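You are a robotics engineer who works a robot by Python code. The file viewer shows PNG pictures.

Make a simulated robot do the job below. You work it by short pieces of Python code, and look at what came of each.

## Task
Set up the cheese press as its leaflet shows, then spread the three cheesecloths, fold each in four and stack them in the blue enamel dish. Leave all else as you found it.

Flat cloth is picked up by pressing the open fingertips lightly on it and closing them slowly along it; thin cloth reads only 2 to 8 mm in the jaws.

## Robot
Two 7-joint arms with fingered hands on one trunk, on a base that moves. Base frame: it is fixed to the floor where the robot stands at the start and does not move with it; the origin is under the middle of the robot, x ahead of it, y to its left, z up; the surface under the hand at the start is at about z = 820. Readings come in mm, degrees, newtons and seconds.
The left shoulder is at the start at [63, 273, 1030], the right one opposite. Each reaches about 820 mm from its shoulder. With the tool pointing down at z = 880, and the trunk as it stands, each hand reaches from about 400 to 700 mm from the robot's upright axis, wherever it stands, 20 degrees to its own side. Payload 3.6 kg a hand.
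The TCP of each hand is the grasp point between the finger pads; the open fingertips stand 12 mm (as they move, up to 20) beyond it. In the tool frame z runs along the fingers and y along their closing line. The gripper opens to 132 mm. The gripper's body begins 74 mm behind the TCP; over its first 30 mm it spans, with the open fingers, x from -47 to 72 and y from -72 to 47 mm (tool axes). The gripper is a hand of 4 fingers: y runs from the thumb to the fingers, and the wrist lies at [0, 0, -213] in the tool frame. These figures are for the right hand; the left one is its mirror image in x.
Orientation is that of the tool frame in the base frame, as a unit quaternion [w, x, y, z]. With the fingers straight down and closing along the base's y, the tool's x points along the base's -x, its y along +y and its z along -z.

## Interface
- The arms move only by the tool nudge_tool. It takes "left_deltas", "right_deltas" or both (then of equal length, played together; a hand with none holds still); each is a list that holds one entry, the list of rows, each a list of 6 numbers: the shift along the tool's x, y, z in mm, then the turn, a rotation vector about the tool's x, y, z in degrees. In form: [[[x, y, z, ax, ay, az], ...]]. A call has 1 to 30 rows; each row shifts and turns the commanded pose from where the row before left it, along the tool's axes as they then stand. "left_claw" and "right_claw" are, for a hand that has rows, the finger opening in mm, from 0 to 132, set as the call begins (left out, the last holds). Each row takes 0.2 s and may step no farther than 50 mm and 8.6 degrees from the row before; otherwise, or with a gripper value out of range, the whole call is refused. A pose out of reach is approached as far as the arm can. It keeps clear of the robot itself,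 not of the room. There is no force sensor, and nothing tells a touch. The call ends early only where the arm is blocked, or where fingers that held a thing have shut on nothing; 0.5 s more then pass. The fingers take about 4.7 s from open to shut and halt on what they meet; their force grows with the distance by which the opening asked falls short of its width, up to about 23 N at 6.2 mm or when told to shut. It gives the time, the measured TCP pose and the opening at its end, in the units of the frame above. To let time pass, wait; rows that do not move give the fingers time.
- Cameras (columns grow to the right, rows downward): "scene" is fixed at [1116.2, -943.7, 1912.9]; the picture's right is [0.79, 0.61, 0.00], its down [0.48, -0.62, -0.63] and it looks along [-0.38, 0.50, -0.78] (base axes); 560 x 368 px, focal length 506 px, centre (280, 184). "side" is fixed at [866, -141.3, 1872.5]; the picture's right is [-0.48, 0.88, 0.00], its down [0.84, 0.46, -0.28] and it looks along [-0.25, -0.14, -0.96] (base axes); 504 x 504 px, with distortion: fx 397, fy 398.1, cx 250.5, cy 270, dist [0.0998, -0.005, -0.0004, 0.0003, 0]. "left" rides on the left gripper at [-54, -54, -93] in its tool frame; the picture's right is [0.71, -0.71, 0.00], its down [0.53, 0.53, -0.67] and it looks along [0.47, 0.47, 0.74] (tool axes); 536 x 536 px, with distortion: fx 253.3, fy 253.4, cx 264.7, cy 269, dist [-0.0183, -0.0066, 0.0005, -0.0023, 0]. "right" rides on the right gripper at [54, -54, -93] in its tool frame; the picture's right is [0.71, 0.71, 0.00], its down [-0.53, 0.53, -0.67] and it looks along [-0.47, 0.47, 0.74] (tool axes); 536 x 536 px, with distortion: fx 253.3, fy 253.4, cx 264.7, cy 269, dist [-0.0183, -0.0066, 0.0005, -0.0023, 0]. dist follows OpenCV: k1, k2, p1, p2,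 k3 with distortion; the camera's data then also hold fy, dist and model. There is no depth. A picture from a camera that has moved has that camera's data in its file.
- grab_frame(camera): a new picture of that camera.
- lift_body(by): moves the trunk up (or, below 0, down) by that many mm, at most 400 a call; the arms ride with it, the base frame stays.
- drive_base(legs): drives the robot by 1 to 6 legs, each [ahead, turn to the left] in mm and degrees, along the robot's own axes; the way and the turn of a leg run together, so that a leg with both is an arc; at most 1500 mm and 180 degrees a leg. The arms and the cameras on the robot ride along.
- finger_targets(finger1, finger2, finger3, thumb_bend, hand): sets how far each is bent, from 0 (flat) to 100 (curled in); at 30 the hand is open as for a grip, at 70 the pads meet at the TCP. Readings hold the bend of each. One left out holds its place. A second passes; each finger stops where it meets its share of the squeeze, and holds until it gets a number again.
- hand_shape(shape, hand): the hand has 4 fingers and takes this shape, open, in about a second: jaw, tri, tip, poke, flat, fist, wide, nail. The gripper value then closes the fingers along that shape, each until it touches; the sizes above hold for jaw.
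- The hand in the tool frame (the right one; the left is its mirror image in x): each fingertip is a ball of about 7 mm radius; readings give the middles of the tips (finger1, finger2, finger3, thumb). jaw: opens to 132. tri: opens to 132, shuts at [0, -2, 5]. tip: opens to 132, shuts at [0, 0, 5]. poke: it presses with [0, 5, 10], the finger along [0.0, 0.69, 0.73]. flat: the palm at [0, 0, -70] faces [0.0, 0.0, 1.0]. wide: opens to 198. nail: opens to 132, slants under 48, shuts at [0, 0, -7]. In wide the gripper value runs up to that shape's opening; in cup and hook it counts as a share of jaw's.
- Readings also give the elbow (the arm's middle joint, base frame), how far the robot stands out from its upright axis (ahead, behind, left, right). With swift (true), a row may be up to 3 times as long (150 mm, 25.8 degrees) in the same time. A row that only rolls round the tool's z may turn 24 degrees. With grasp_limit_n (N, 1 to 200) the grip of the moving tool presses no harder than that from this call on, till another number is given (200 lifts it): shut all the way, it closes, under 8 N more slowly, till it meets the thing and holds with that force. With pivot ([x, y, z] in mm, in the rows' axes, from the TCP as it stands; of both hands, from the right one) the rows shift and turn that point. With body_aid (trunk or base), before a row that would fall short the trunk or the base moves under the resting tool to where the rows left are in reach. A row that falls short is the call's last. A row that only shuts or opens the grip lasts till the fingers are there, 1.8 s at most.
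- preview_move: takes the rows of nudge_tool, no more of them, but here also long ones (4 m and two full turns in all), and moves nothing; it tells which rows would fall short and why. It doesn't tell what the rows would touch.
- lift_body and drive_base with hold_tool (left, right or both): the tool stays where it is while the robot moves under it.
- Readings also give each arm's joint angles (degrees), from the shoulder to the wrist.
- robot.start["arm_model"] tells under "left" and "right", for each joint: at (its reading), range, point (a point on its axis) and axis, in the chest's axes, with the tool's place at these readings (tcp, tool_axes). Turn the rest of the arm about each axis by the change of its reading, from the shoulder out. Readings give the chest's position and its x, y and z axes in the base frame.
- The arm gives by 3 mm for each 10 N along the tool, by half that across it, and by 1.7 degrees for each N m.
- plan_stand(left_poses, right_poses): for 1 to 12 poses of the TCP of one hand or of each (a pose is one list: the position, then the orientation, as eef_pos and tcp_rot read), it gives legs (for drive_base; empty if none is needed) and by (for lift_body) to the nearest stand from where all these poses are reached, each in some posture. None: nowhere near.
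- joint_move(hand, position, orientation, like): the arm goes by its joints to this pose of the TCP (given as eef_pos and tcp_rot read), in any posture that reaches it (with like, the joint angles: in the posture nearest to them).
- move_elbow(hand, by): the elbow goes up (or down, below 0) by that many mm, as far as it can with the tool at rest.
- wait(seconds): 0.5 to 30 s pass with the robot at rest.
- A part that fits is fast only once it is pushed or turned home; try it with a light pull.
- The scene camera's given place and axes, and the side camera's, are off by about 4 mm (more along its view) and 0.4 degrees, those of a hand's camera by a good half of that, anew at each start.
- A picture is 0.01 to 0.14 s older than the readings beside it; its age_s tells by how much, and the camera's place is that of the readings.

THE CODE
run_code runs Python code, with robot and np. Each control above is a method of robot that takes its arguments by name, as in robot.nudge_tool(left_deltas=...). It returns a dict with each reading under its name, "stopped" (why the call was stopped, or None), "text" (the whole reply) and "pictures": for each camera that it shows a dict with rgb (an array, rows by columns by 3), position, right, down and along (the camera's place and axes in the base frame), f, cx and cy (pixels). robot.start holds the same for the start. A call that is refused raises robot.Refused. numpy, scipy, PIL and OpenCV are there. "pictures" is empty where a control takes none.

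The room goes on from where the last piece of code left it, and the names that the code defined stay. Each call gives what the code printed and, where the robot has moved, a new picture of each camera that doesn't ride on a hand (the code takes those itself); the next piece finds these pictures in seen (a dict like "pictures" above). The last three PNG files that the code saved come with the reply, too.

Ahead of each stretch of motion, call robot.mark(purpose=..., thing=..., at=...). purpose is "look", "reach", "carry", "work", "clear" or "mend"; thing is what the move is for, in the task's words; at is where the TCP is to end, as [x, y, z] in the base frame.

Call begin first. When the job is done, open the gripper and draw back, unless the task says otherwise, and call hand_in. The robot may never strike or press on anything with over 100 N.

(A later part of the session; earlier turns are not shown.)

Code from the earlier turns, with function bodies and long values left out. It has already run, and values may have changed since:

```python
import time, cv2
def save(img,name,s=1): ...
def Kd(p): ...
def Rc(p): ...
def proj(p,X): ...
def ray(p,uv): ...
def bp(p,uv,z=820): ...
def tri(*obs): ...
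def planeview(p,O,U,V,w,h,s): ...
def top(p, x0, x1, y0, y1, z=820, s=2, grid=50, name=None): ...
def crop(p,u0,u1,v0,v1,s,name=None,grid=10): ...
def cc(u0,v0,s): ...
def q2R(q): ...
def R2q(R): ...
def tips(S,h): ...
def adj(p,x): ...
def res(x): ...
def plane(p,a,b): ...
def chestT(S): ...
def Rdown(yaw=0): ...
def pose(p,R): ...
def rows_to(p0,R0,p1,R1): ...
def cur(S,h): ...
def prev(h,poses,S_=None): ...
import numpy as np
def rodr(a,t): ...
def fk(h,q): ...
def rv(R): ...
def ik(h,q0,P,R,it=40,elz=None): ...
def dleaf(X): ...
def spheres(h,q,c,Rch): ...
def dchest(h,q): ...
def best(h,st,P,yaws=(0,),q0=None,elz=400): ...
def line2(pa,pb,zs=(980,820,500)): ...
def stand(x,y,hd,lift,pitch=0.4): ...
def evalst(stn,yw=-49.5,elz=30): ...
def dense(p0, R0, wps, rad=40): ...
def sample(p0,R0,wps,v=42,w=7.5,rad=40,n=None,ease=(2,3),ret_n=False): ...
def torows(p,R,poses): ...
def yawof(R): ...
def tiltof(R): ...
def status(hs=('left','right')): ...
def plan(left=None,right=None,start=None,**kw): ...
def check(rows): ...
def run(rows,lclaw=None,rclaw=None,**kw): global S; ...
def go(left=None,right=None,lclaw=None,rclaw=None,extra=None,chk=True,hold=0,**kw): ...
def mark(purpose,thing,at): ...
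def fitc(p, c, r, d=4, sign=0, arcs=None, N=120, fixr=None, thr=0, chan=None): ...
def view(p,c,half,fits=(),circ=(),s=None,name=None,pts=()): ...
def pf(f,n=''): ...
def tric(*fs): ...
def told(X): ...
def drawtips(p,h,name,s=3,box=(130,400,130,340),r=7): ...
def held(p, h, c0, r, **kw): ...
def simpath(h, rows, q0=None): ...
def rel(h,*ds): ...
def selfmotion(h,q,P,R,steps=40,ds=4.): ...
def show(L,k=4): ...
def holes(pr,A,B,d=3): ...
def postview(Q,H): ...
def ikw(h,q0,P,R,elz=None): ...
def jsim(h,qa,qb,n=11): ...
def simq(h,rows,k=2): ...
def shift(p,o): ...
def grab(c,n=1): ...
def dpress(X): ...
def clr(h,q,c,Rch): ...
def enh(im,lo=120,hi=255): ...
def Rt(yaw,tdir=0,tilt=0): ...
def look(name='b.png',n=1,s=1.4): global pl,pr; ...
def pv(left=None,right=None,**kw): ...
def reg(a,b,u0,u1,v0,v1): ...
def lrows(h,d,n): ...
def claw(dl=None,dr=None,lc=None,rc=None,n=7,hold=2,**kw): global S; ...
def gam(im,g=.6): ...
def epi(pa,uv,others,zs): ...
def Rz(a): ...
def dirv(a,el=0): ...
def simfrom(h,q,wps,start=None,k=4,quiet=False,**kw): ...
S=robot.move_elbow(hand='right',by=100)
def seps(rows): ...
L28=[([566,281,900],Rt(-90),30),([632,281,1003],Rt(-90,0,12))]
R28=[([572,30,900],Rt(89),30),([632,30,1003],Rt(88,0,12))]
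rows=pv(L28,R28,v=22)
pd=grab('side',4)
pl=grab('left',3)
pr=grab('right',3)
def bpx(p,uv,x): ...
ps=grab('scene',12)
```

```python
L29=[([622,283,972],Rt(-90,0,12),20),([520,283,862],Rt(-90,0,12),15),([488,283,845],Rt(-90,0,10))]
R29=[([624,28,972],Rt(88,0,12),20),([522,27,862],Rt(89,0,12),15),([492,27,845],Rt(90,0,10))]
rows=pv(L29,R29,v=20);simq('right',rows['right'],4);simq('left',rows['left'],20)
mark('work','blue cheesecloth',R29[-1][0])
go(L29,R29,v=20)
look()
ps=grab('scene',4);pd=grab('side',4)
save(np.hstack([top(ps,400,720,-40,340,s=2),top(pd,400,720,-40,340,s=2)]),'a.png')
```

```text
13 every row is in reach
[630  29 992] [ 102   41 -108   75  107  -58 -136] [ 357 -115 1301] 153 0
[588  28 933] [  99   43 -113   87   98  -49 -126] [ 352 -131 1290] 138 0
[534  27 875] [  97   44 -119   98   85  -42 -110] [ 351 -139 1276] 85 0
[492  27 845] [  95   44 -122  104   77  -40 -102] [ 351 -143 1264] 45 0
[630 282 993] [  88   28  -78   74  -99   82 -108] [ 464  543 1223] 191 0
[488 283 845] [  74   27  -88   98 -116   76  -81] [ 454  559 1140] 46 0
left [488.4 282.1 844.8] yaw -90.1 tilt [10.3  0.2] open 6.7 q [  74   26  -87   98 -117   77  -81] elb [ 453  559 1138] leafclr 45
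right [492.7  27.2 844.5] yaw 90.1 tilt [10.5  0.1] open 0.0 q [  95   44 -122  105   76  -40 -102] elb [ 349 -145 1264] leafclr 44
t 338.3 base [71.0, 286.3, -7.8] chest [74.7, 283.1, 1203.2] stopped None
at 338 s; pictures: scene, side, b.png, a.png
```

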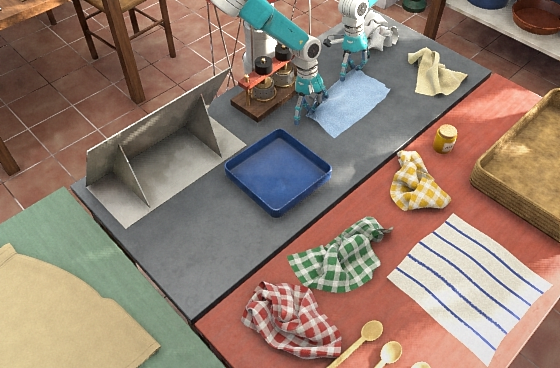

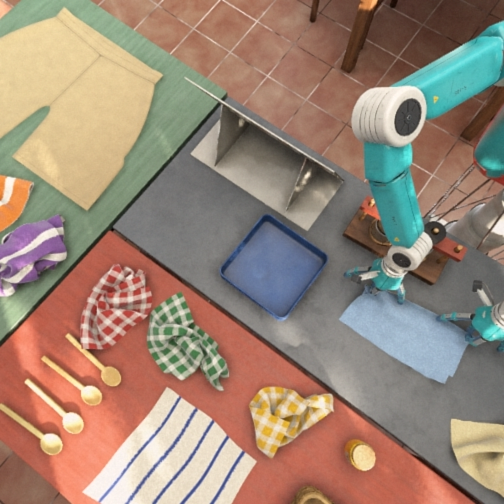

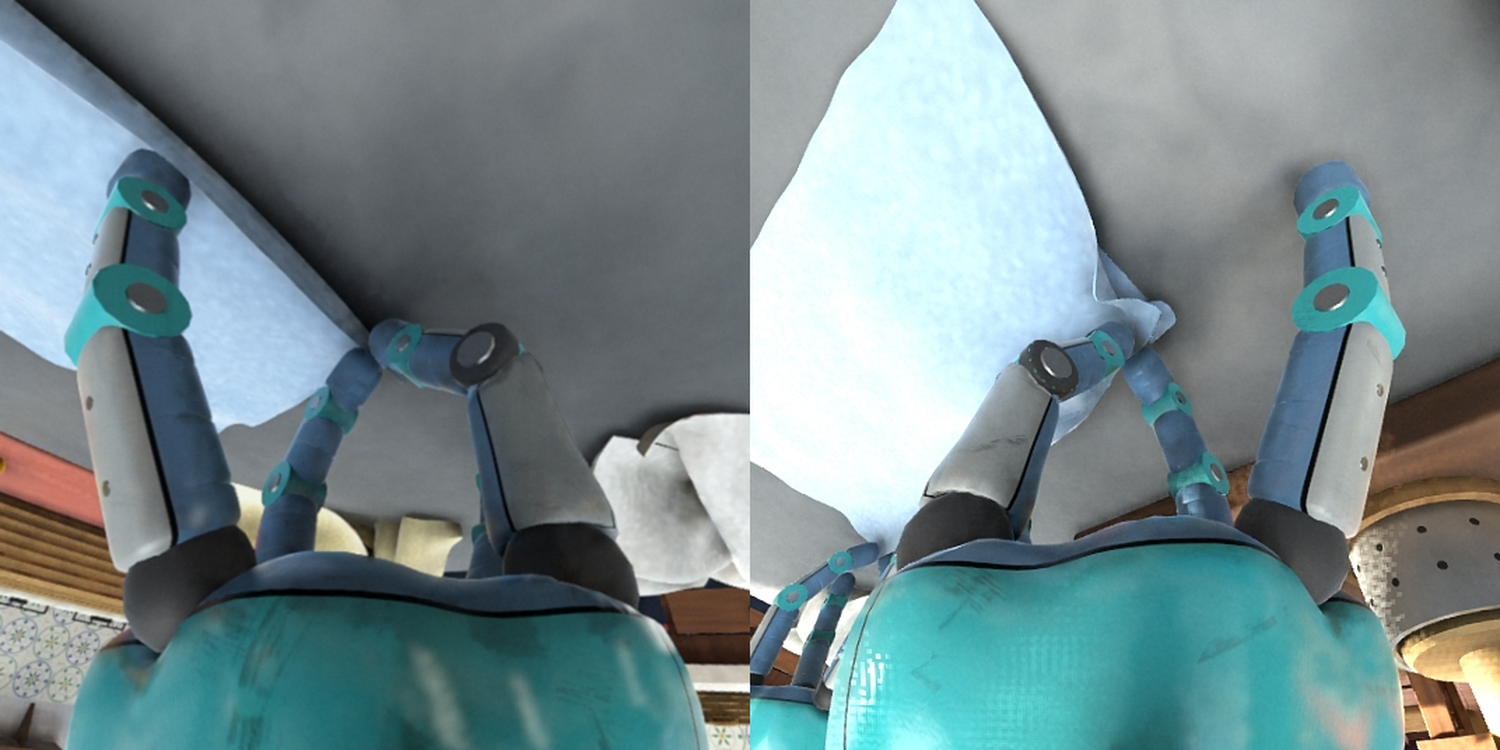

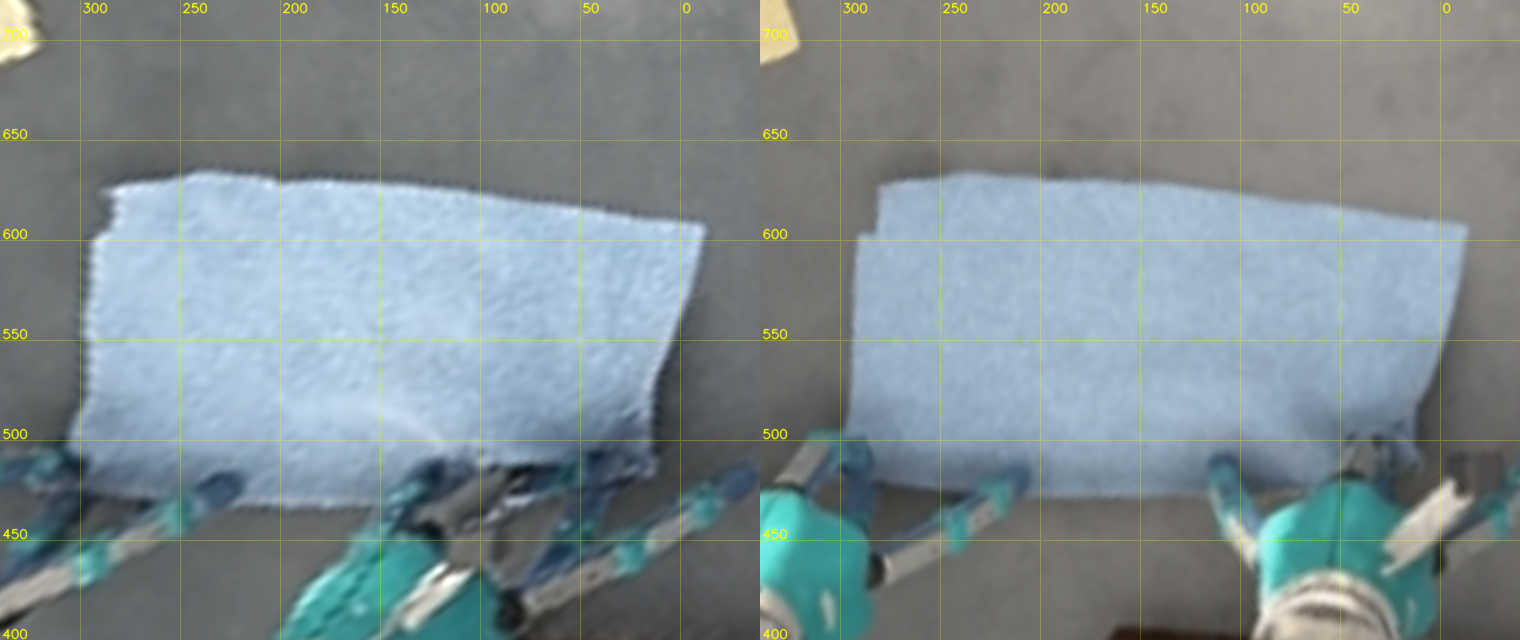

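```python
mark('clear','blue cheesecloth',[492,27,845])
claw([0,0,0],[0,0,0],44,56,n=1,hold=0)
L30=[([486,284,890],Rt(-90,0,6),25),([500,400,960],Rt(-80))]
R30=[([494,30,895],Rt(88,0,6),25),([535,100,905],Rt(35),30),([547,143,880],Rt(-3))]
rows=pv(L30,R30,w=8.3);simq('right',rows['right'],3);print(seps(rows))
mark('reach','blue cheesecloth',R30[-1][0])
go(L30,R30,w=8.3)
look()
ps=grab('scene',4);pd=grab('side',4)
save(np.hstack([top(ps,400,720,-40,340,z=822,s=2),top(pd,400,720,-40,340,z=822,s=2)]),'a.png')
save(np.hstack([top(ps,420,700,-380,-90,z=860,s=2.6,grid=25),top(pd,420,700,-380,-90,z=860,s=2.6,grid=25)]),'c.png')
```

```text
left [488.3 282.1 844.7] yaw -90.1 tilt [10.3  0.2] open 44.6 q [  74   26  -87   98 -117   77  -81] elb [ 453  559 1138] leafclr 45
right [492.6  26.9 844.7] yaw 90.1 tilt [10.5  0.1] open 55.5 q [  95   44 -122  105   76  -40 -102] elb [ 349 -145 1264] leafclr 45
t 339.6 base [71.0, 286.3, -7.8] chest [74.7, 283.1, 1203.2] stopped None
15 every row is in reach
[493  28 860] [  96   45 -121  105   81  -41 -105] [ 348 -145 1274] 48 0
[506  50 898] [ 100   42 -117  100   97  -48  -99] [ 353 -127 1292] 75 0
[524  81 902] [ 100   36 -115   91  105  -52  -81] [ 367  -97 1285] 98 0
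[537 110 898] [ 100   30 -115   84  111  -53  -61] [ 378  -67 1275] 113 0
[545 136 884] [ 100   24 -117   78  114  -52  -40] [ 385  -37 1265] 95 0
[547 143 880] [ 100   23 -117   76  115  -52  -34] [ 386  -29 1262] 90 0
[255. 250. 243. 240. 239. 241. 243. 246. 250. 253. 257. 263. 268. 271.
 273.]
left [500.4 400.9 959.2] yaw -79.9 tilt [-0.1 -0.2] open 44.6 q [ 77  52 -76 112 -94  83 -87] elb [ 436  682 1209] leafclr 178
right [547.5 142.6 879.2] yaw -3.1 tilt [-0.5  0. ] open 55.7 q [ 100   23 -117   76  115  -52  -34] elb [ 386  -29 1262] leafclr 90
t 343.1 base [71.0, 286.3, -7.8] chest [74.8, 283.1, 1203.2] stopped None
at 343 s; pictures: scene, side, b.png, a.png, c.png
```

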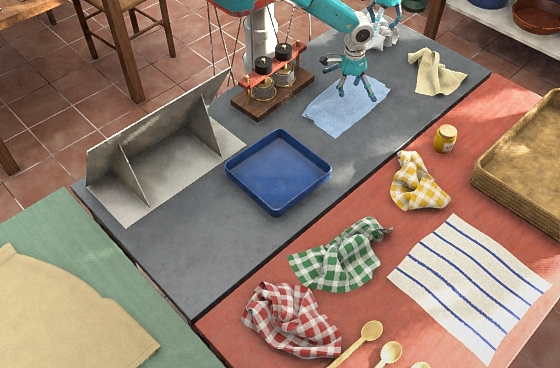

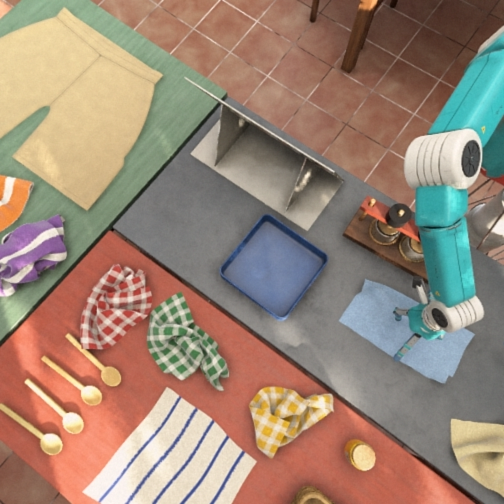

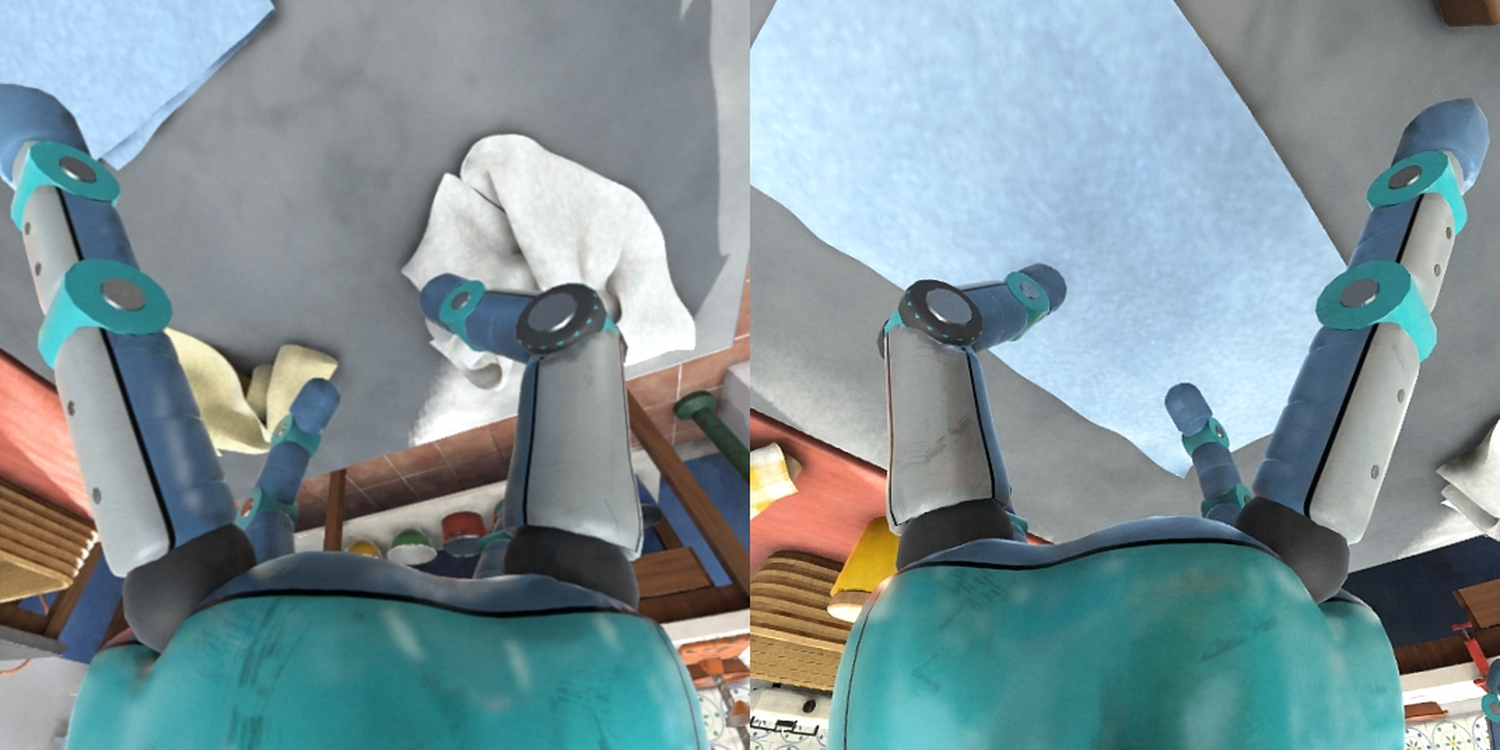

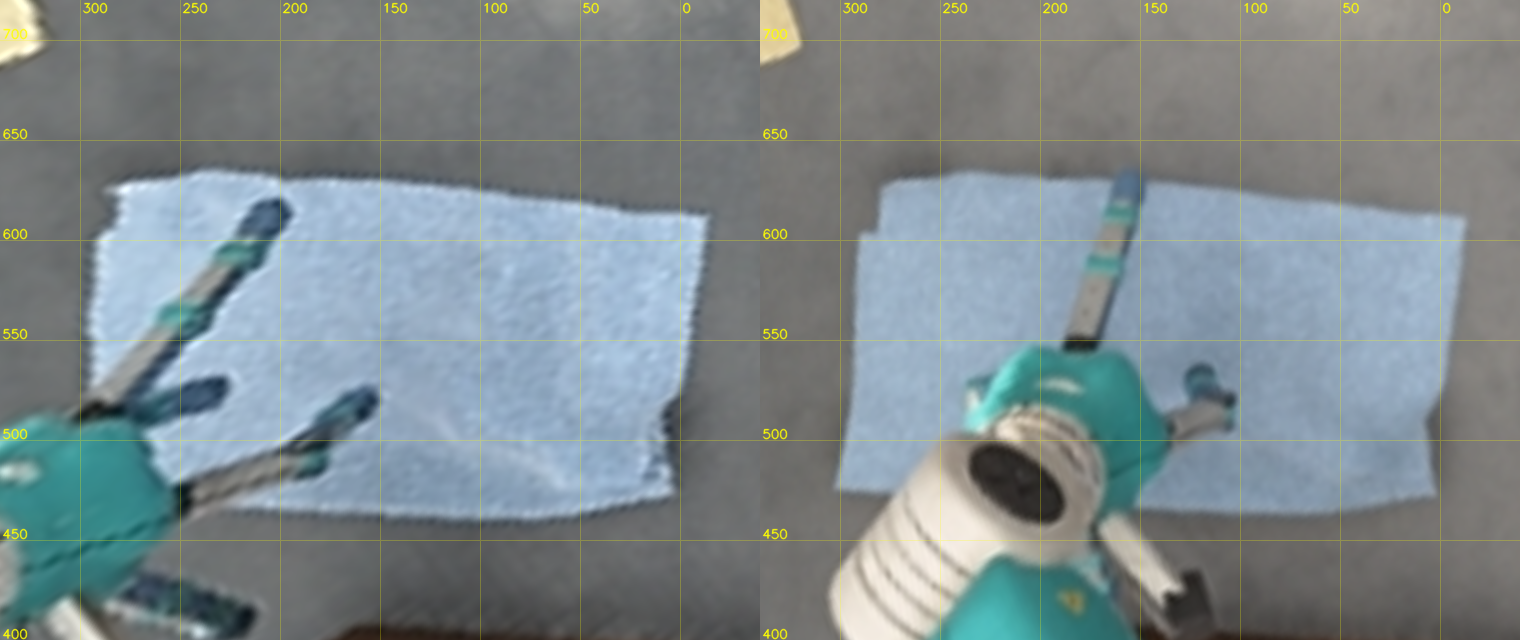

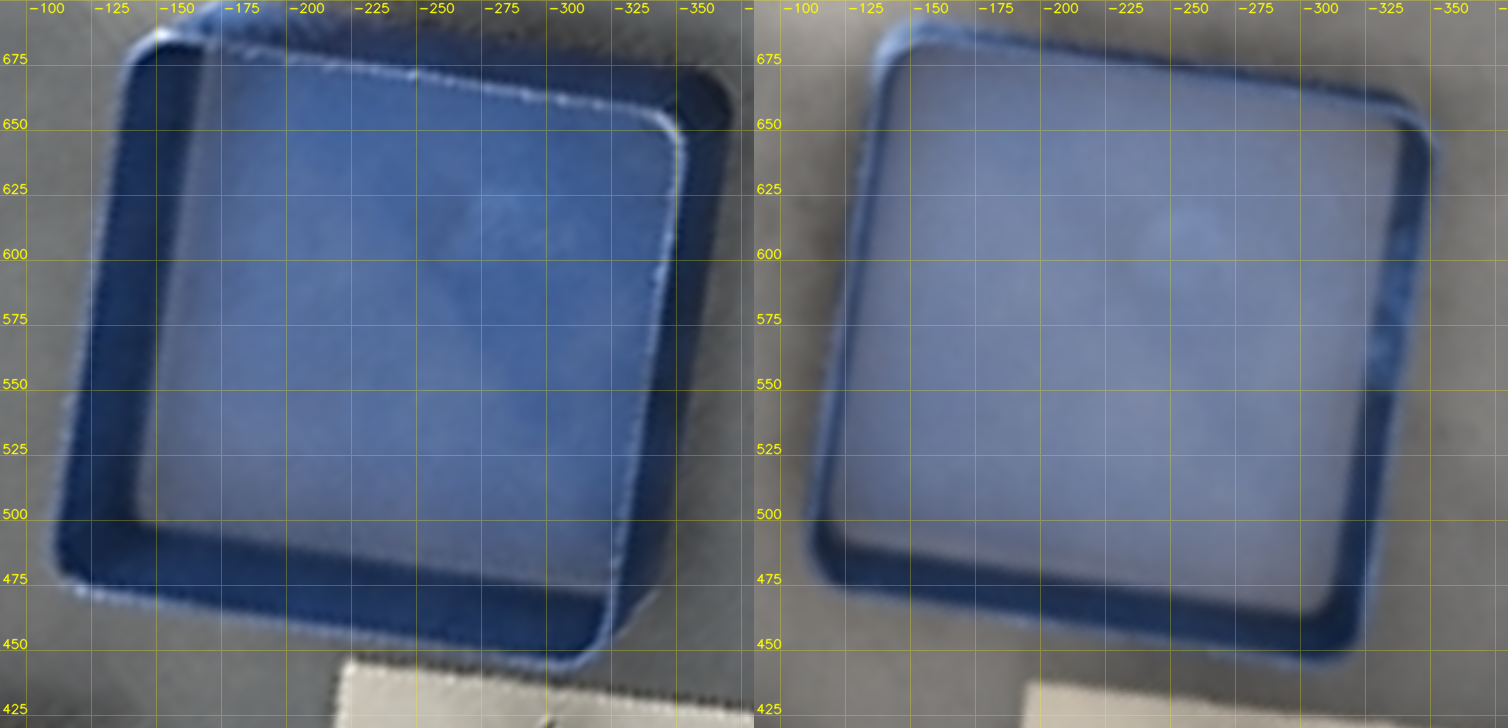

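```python
R31=[([544,141,850],Rt(-4),8),([544,141,831.5],Rt(-4))]
mark('reach','blue cheesecloth',R31[-1][0])
go(right=R31,n=5)
pr=grab('right',1);im1=pr['rgb'].copy()
claw(dr=[0,0,0],rc=0,n=1,hold=2,grasp_limit_n=20)
pr=grab('right',2);save(np.hstack([im1,pr['rgb']]),'b.png',1.4)
ps=grab('scene',4);pd=grab('side',4)
save(np.hstack([top(ps,400,720,-40,340,z=822,s=2),top(pd,400,720,-40,340,z=822,s=2)]),'a.png')
```

```text
right [544.2 141.2 833.2] yaw -3.8 tilt [0.5 0.1] open 56.2 q [  95   20 -118   73  111  -49  -32] elb [ 388  -25 1229] leafclr 85
t 344.4 base [71.0, 286.3, -7.8] chest [74.1, 282.9, 1203.2] stopped None
right [544.9 140.6 834.6] yaw -3.9 tilt [ 0.5 -0. ] open 0.0 q [  95   20 -118   73  111  -49  -32] elb [ 388  -25 1230] leafclr 85
t 348.3 base [71.0, 286.3, -7.8] chest [74.0, 282.8, 1203.2] stopped None
at 349 s; pictures: scene, side, b.png, a.png
```

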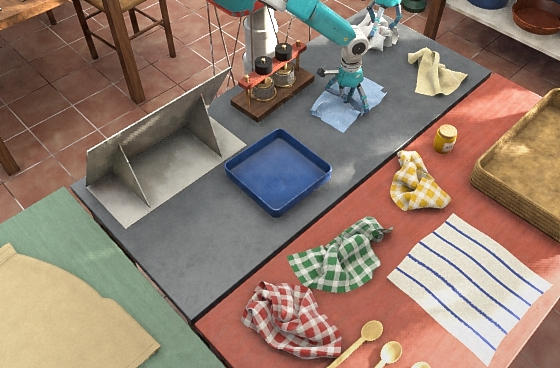

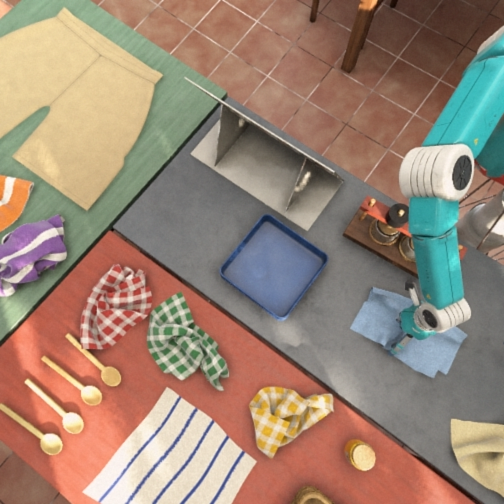

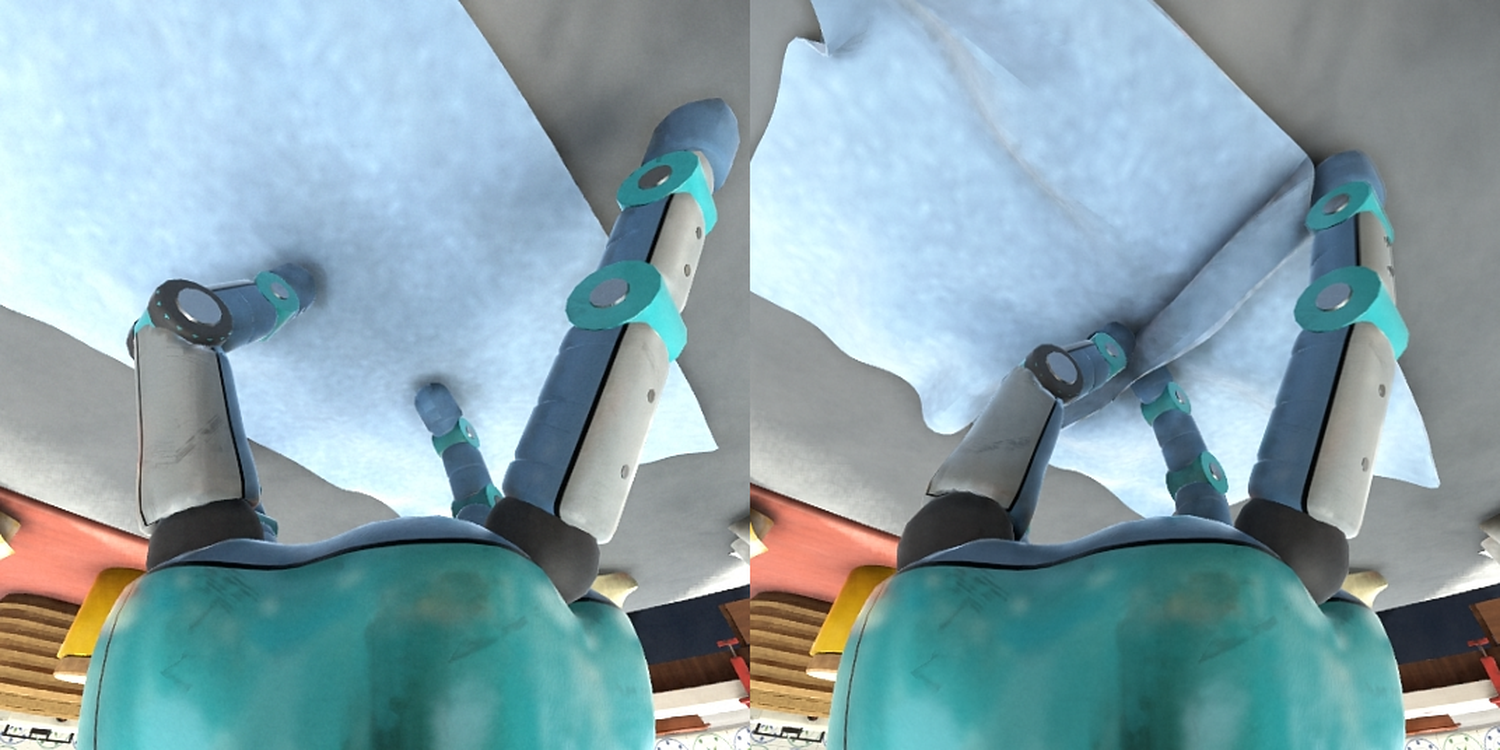

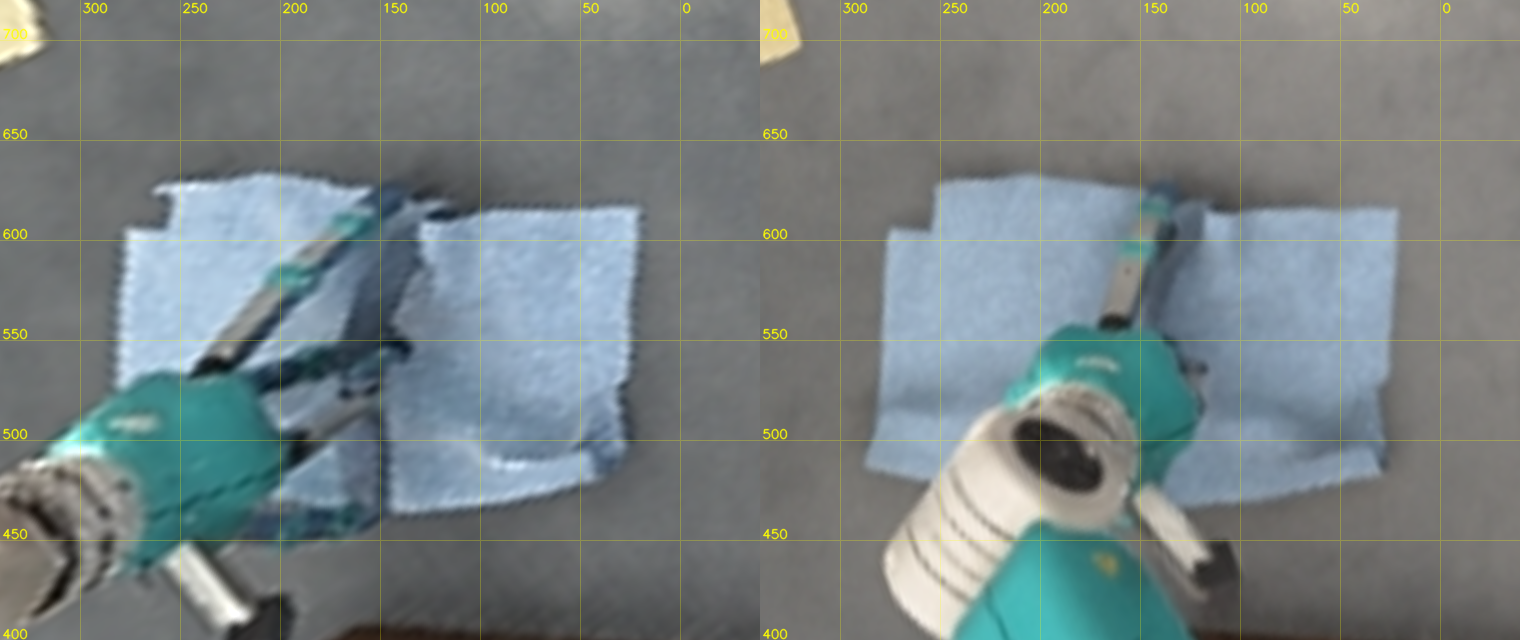

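```python
R32=[([545,138,940],Rt(-5),30),([550,60,1015],Rt(-7))]
rows=pv(right=R32,v=22);simq('right',rows['right'],4)
mark('work','blue cheesecloth',R32[-1][0])
go(right=R32,v=22,hold=1)
look()
ps=grab('scene',8);pd=grab('side',6)
save(np.hstack([gam(crop(ps,300,380,45,125,9,grid=10),.8),cv2.resize(gam(crop(pd,344,444,250,350,7,grid=10),.8),(720,720))]),'a.png')
```

```text
12 every row is in reach
[545 140 843] [  95   21 -118   74  112  -49  -32] [ 388  -26 1234] 87 0
[545 137 924] [ 104   27 -115   80  116  -55  -32] [ 379  -43 1291] 96 0
[548  86 990] [ 109   38 -114   85  119  -60  -36] [ 356  -87 1333] 135 0
[ 550   60 1015] [ 110   42 -114   86  120  -63  -39] [ 344 -106 1346] 154 0
right [ 549.6   60.8 1012.7] yaw -6.8 tilt [-0.5  0. ] open 0.0 q [ 111   42 -114   86  120  -63  -39] elb [ 345 -105 1346] leafclr 153
t 351.5 base [71.0, 286.3, -7.8] chest [74.5, 282.8, 1203.2] stopped None
at 352 s; pictures: scene, side, b.png, a.png
```

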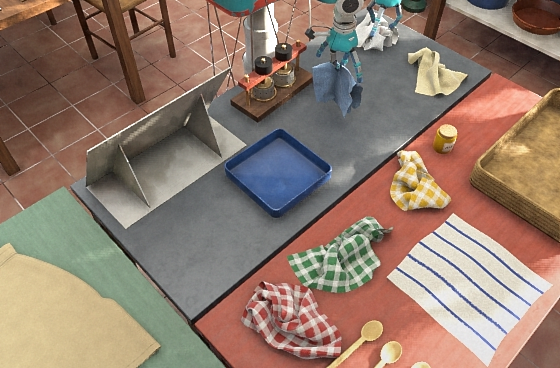

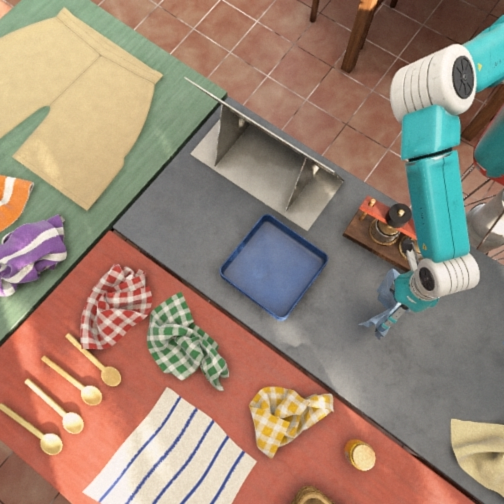

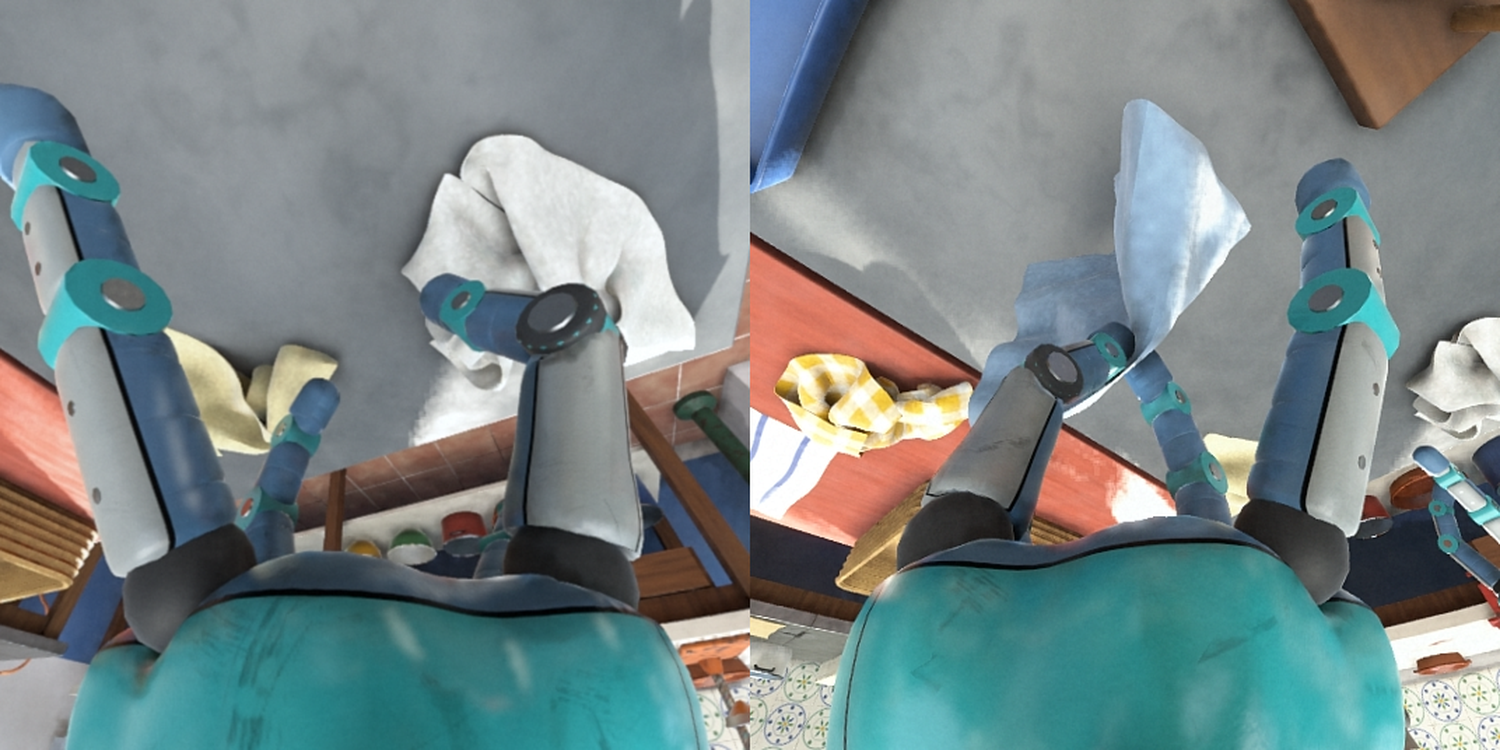

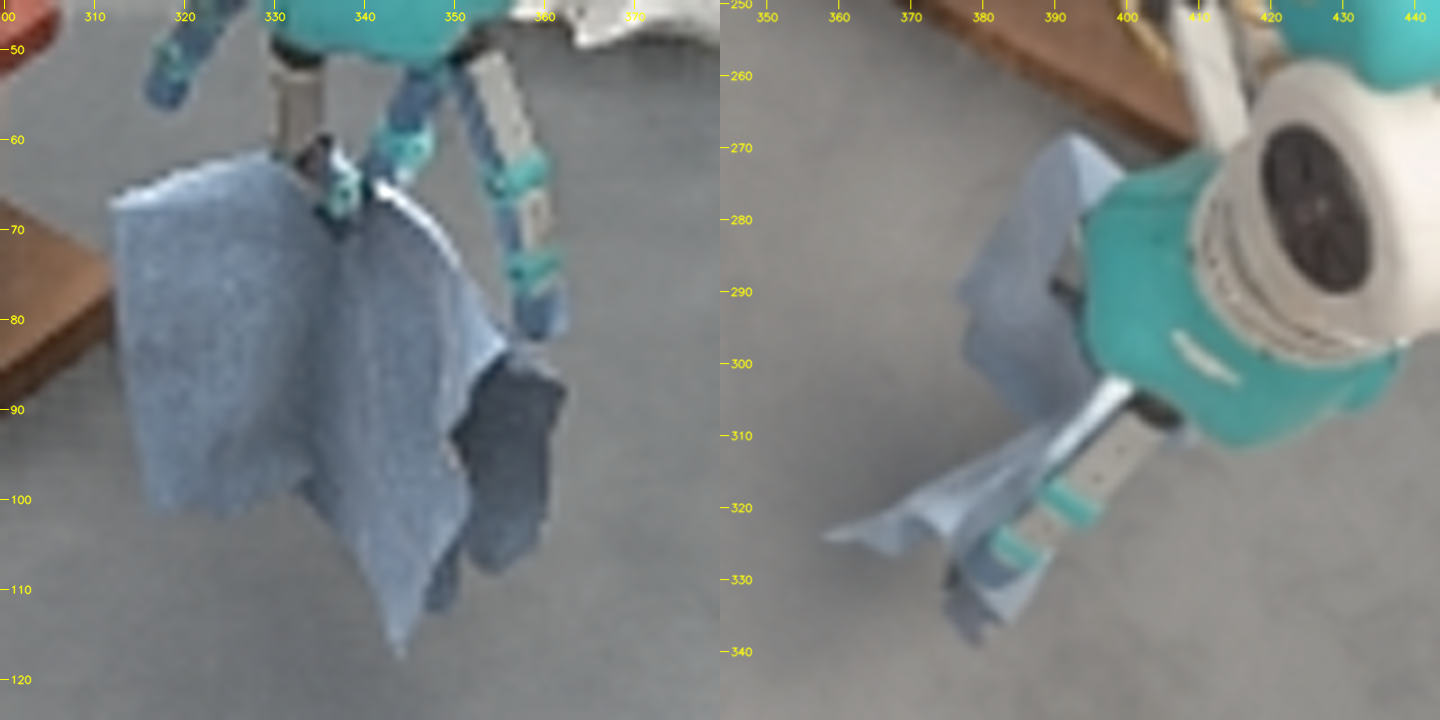

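```python
print(tri((ps,(344,117.5)),(pd,(357.5,324))),tri((ps,(317,101.5)),(pd,(376.5,290))),tri((ps,(312,67.5)),(pd,(392.5,268))))
R33=[([552,-60,1048],Rt(-8,-98,5),60),([558,-275,1045],Rt(-8,-98,18),25),([558,-280,995],Rt(-8,-98,20))]
R34=[([566,-225,905],Rt(-8,-98,30),20),([571,-187,874],Rt(-8,-98,35))]
rows=pv(right=R33,v=36);q,mn,me=simfrom('right',S['right_joint angles'],R33,k=2,v=36)
q,mn,me=simfrom('right',q,R34,start=(np.array(R33[-1][0],float),R33[-1][1]),k=2,v=18)
```

```text
(array([609.77249271,  26.71531245, 875.76364905]), [array([-0.1, -0. ]), array([-0. ,  0.2])]) (array([507.73322483,  33.22373351, 876.60133209]), [array([-0.2, -0.1]), array([-0.1,  0.3])]) (array([ 488.34807248,   22.99793299, 1000.70850112]), [array([-0.2, -0.1]), array([-0.1,  0.3])])
13 every row is in reach
[ 550   48 1017] [ 111   43 -114   86  120  -64  -40] [ 342 -111 1347] 156 0
[ 551  -12 1034] [ 112   49 -116   86  119  -67  -45] [ 323 -139 1356] 157 0
[ 553  -82 1046] [ 112   55 -118   84  117  -70  -52] [ 305 -165 1358] 124 0
[ 555 -152 1047] [ 110   58 -121   79  114  -72  -59] [ 296 -181 1352] 111 0
[ 557 -223 1046] [ 108   60 -123   72  111  -73  -67] [ 290 -193 1342] 119 0
[ 558 -277 1024] [ 104   60 -125   66  109  -71  -72] [ 295 -199 1323] 118 0
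[ 558 -280  995] [ 101   58 -126   65  108  -68  -71] [ 302 -197 1308] 111 0
[ 559 -276  989] [ 101   58 -126   66  107  -68  -69] [ 305 -195 1306] 110 0
[ 561 -260  963] [  99   54 -128   67  104  -66  -64] [ 318 -182 1296] 106 0
[ 564 -242  933] [  97   49 -129   67  102  -65  -58] [ 334 -165 1280] 92 0
[ 566 -222  904] [  95   43 -131   65  100  -65  -52] [ 351 -144 1260] 86 0
[ 570 -198  883] [  93   37 -131   63   99  -66  -47] [ 364 -120 1242] 88 0
[ 571 -187  874] [  92   35 -132   62   98  -67  -46] [ 369 -109 1233] 91 0
at 352 s; pictures: scene, side
```

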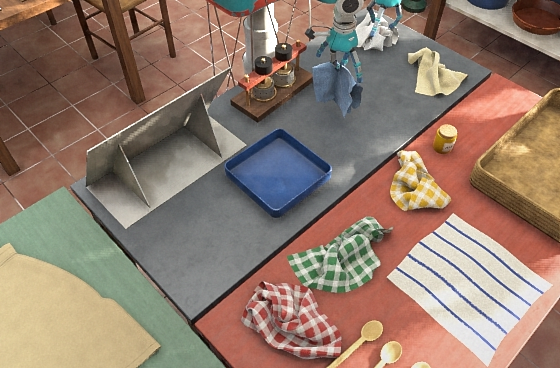

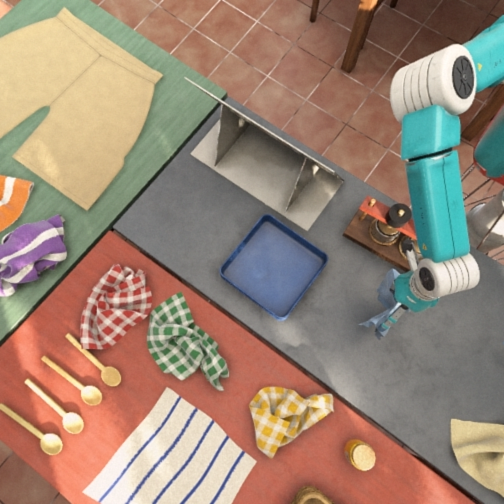

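```python
R33=[([552,-60,1028],Rt(-8,-98,4),60),([559,-268,1025],Rt(-8,-98,12),25),([559,-272,980],Rt(-8,-98,14))]
mark('carry','blue cheesecloth',[571,-187,874])
go(right=R33,v=34,hold=2)
pr=grab('right',2);save(pr['rgb'],'b.png',1.5)
ps=grab('scene',8);pd=grab('side',6)
save(np.hstack([gam(crop(ps,215,340,100,225,5.8,grid=10),.8),cv2.resize(gam(crop(pd,205,335,195,325,5,grid=10),.8),(725,725))]),'a.png')
```

```text
right [ 557.9 -273.1  980.2] yaw -8.4 tilt [ -1.9 -13.9] open 0.0 q [  99   60 -124   65  112  -67  -74] elb [ 297 -205 1300] leafclr 106
t 355.5 base [71.0, 286.3, -7.8] chest [74.6, 282.7, 1202.9] stopped None
at 357 s; pictures: scene, side, b.png, a.png
```

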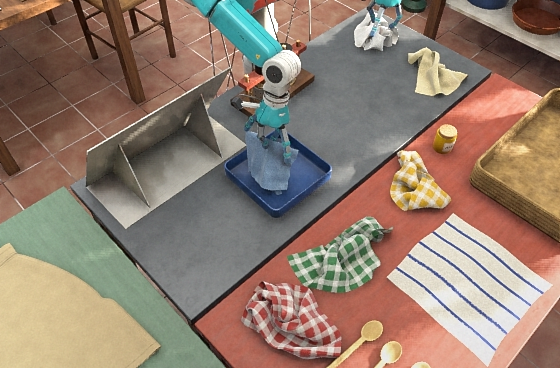

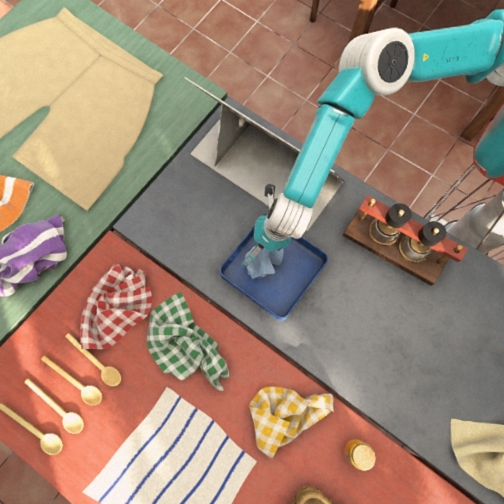

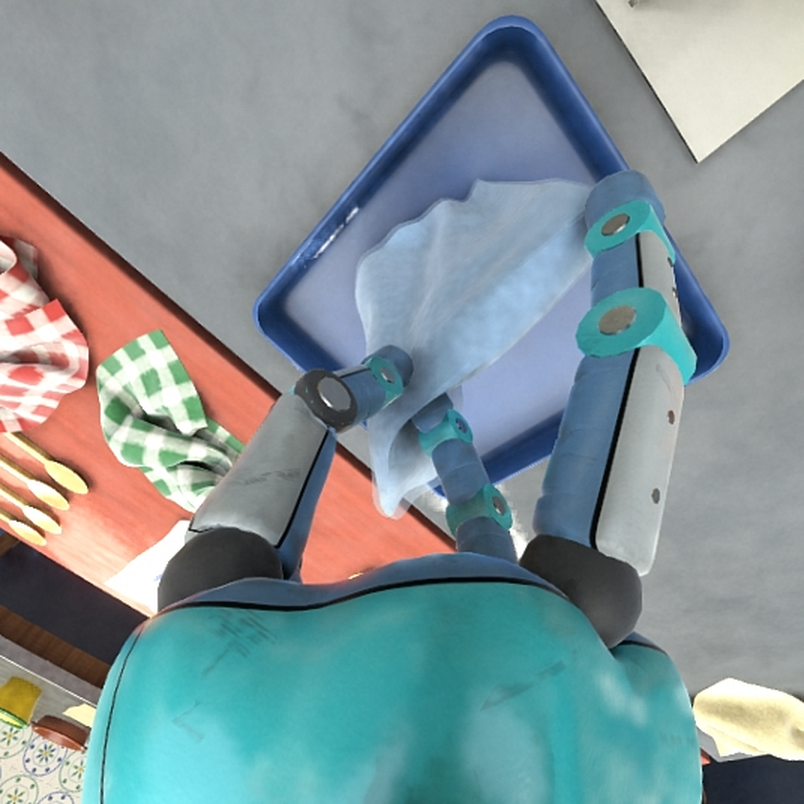

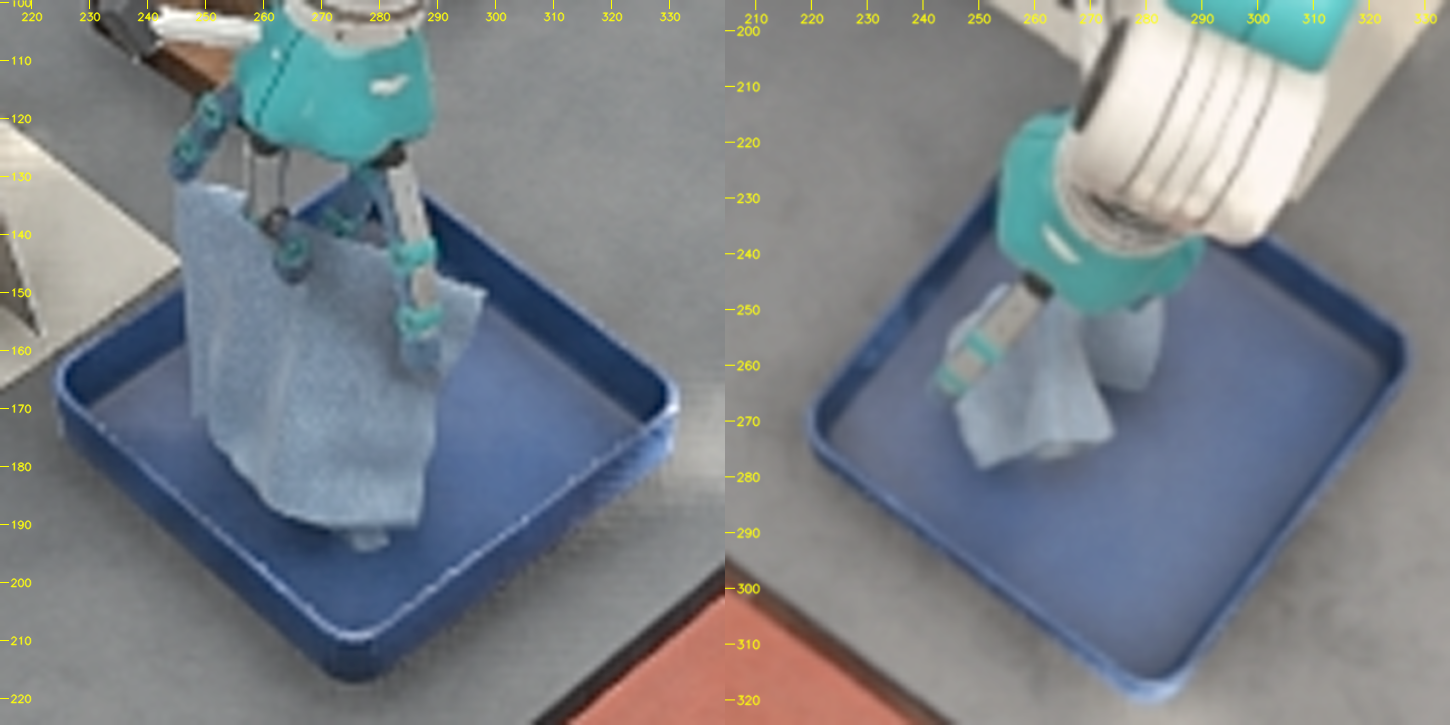

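```python
q0=np.array(S['right_joint angles'])
A=[([571,-196,980],Rt(-8,-98,14),10),([566,-228,915],Rt(-8,-98,10),20),([560,-272,876],Rt(-8,82,4))]
pv(right=A,v=20);print(simfrom('right',q0,A,k=2,v=20)[1:])
B=[([559,-268,985],Rt(-8,82,12)),([566,-225,905],Rt(-8,82,0),20),([571,-187,874],Rt(-8,-98,26))]
pv(right=B,v=20);print(simfrom('right',q0,B,k=2,v=20)[1:])
print(tri((ps,(286.5,190)),(pd,(250,278))),tri((ps,(298.5,150)),(pd,(274,272))),tri((ps,(278,194.5)),(pd,(262,276.5))))
```

```text
13 every row is in reach
[ 559 -266  980] [  99   59 -123   65  112  -67  -73] [ 300 -203 1300] 108 0
[ 565 -233  980] [ 100   57 -123   68  111  -67  -68] [ 308 -192 1305] 110 0
[ 571 -199  975] [ 101   54 -123   70  111  -67  -64] [ 318 -180 1305] 112 0
[ 568 -215  941] [  96   54 -122   67  112  -63  -67] [ 318 -188 1283] 97 0
[ 565 -235  910] [  90   55 -120   62  115  -60  -74] [ 314 -198 1257] 71 0
[ 562 -260  886] [  82   56 -114   52  123  -61  -88] [ 305 -211 1224] 46 0
[ 560 -272  876] [  78   55 -111   45  127  -63  -95] [ 304 -213 1206] 31 0
(31, 0)
13 every row is in reach
[ 558 -273  981] [  98   60 -122   63  114  -67  -76] [ 295 -209 1296] 107 0
[ 559 -270  983] [  92   63 -115   56  125  -70  -89] [ 286 -223 1279] 107 0
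[ 561 -257  963] [  88   62 -111   53  131  -70  -94] [ 287 -226 1260] 90 0
[ 564 -238  928] [  88   59 -115   58  126  -63  -86] [ 298 -216 1255] 75 0
[ 567 -216  898] [  90   53 -122   62  118  -58  -73] [ 319 -192 1255] 67 0
[ 570 -196  881] [  93   44 -130   65  109  -58  -57] [ 348 -149 1254] 77 0
[ 571 -187  874] [  94   39 -133   64  106  -60  -52] [ 361 -126 1247] 85 0
(67, 0)
(array([ 625.9834933 , -270.55965945,  842.42634698]), [array([-0.2, -0.1]), array([-0. ,  0.2])]) (array([ 613.20173015, -211.78231296,  944.70052963]), [array([-1.7, -0.8]), array([-0.4,  2. ])]) (array([ 585.96002835, -252.47905216,  769.91206363]), [array([0.6, 0.3]), array([ 0.1, -0.6])])
at 357 s; pictures: scene, side
```

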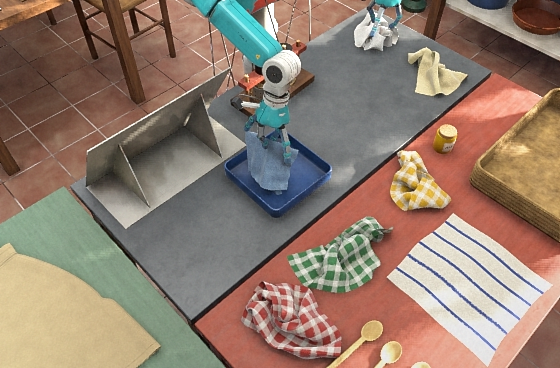

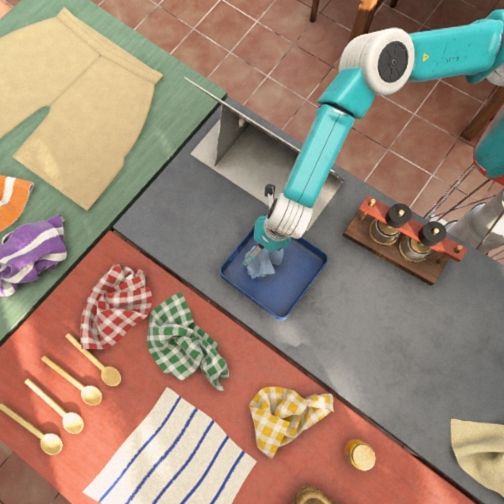

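```python
go(right=[([559,-264,982],Rt(-8,82,12))],w=8.3,hold=2)
pr=grab('right',2);save(pr['rgb'],'b.png',1.5)
ps=grab('scene',8);pd=grab('side',6)
save(np.hstack([gam(crop(ps,215,340,100,225,5.8,grid=10),.8),cv2.resize(gam(crop(pd,205,335,195,325,5,grid=10),.8),(725,725))]),'a.png')
```

```text
right [ 558.8 -263.5  981.7] yaw -8.1 tilt [ 1.5 11.9] open 0.0 q [  87   64 -108   50  132  -74  -96] elb [ 281 -230 1262] leafclr 98
t 358.7 base [71.0, 286.3, -7.8] chest [74.5, 282.8, 1202.9] stopped None
at 359 s; pictures: scene, side, b.png, a.png
```

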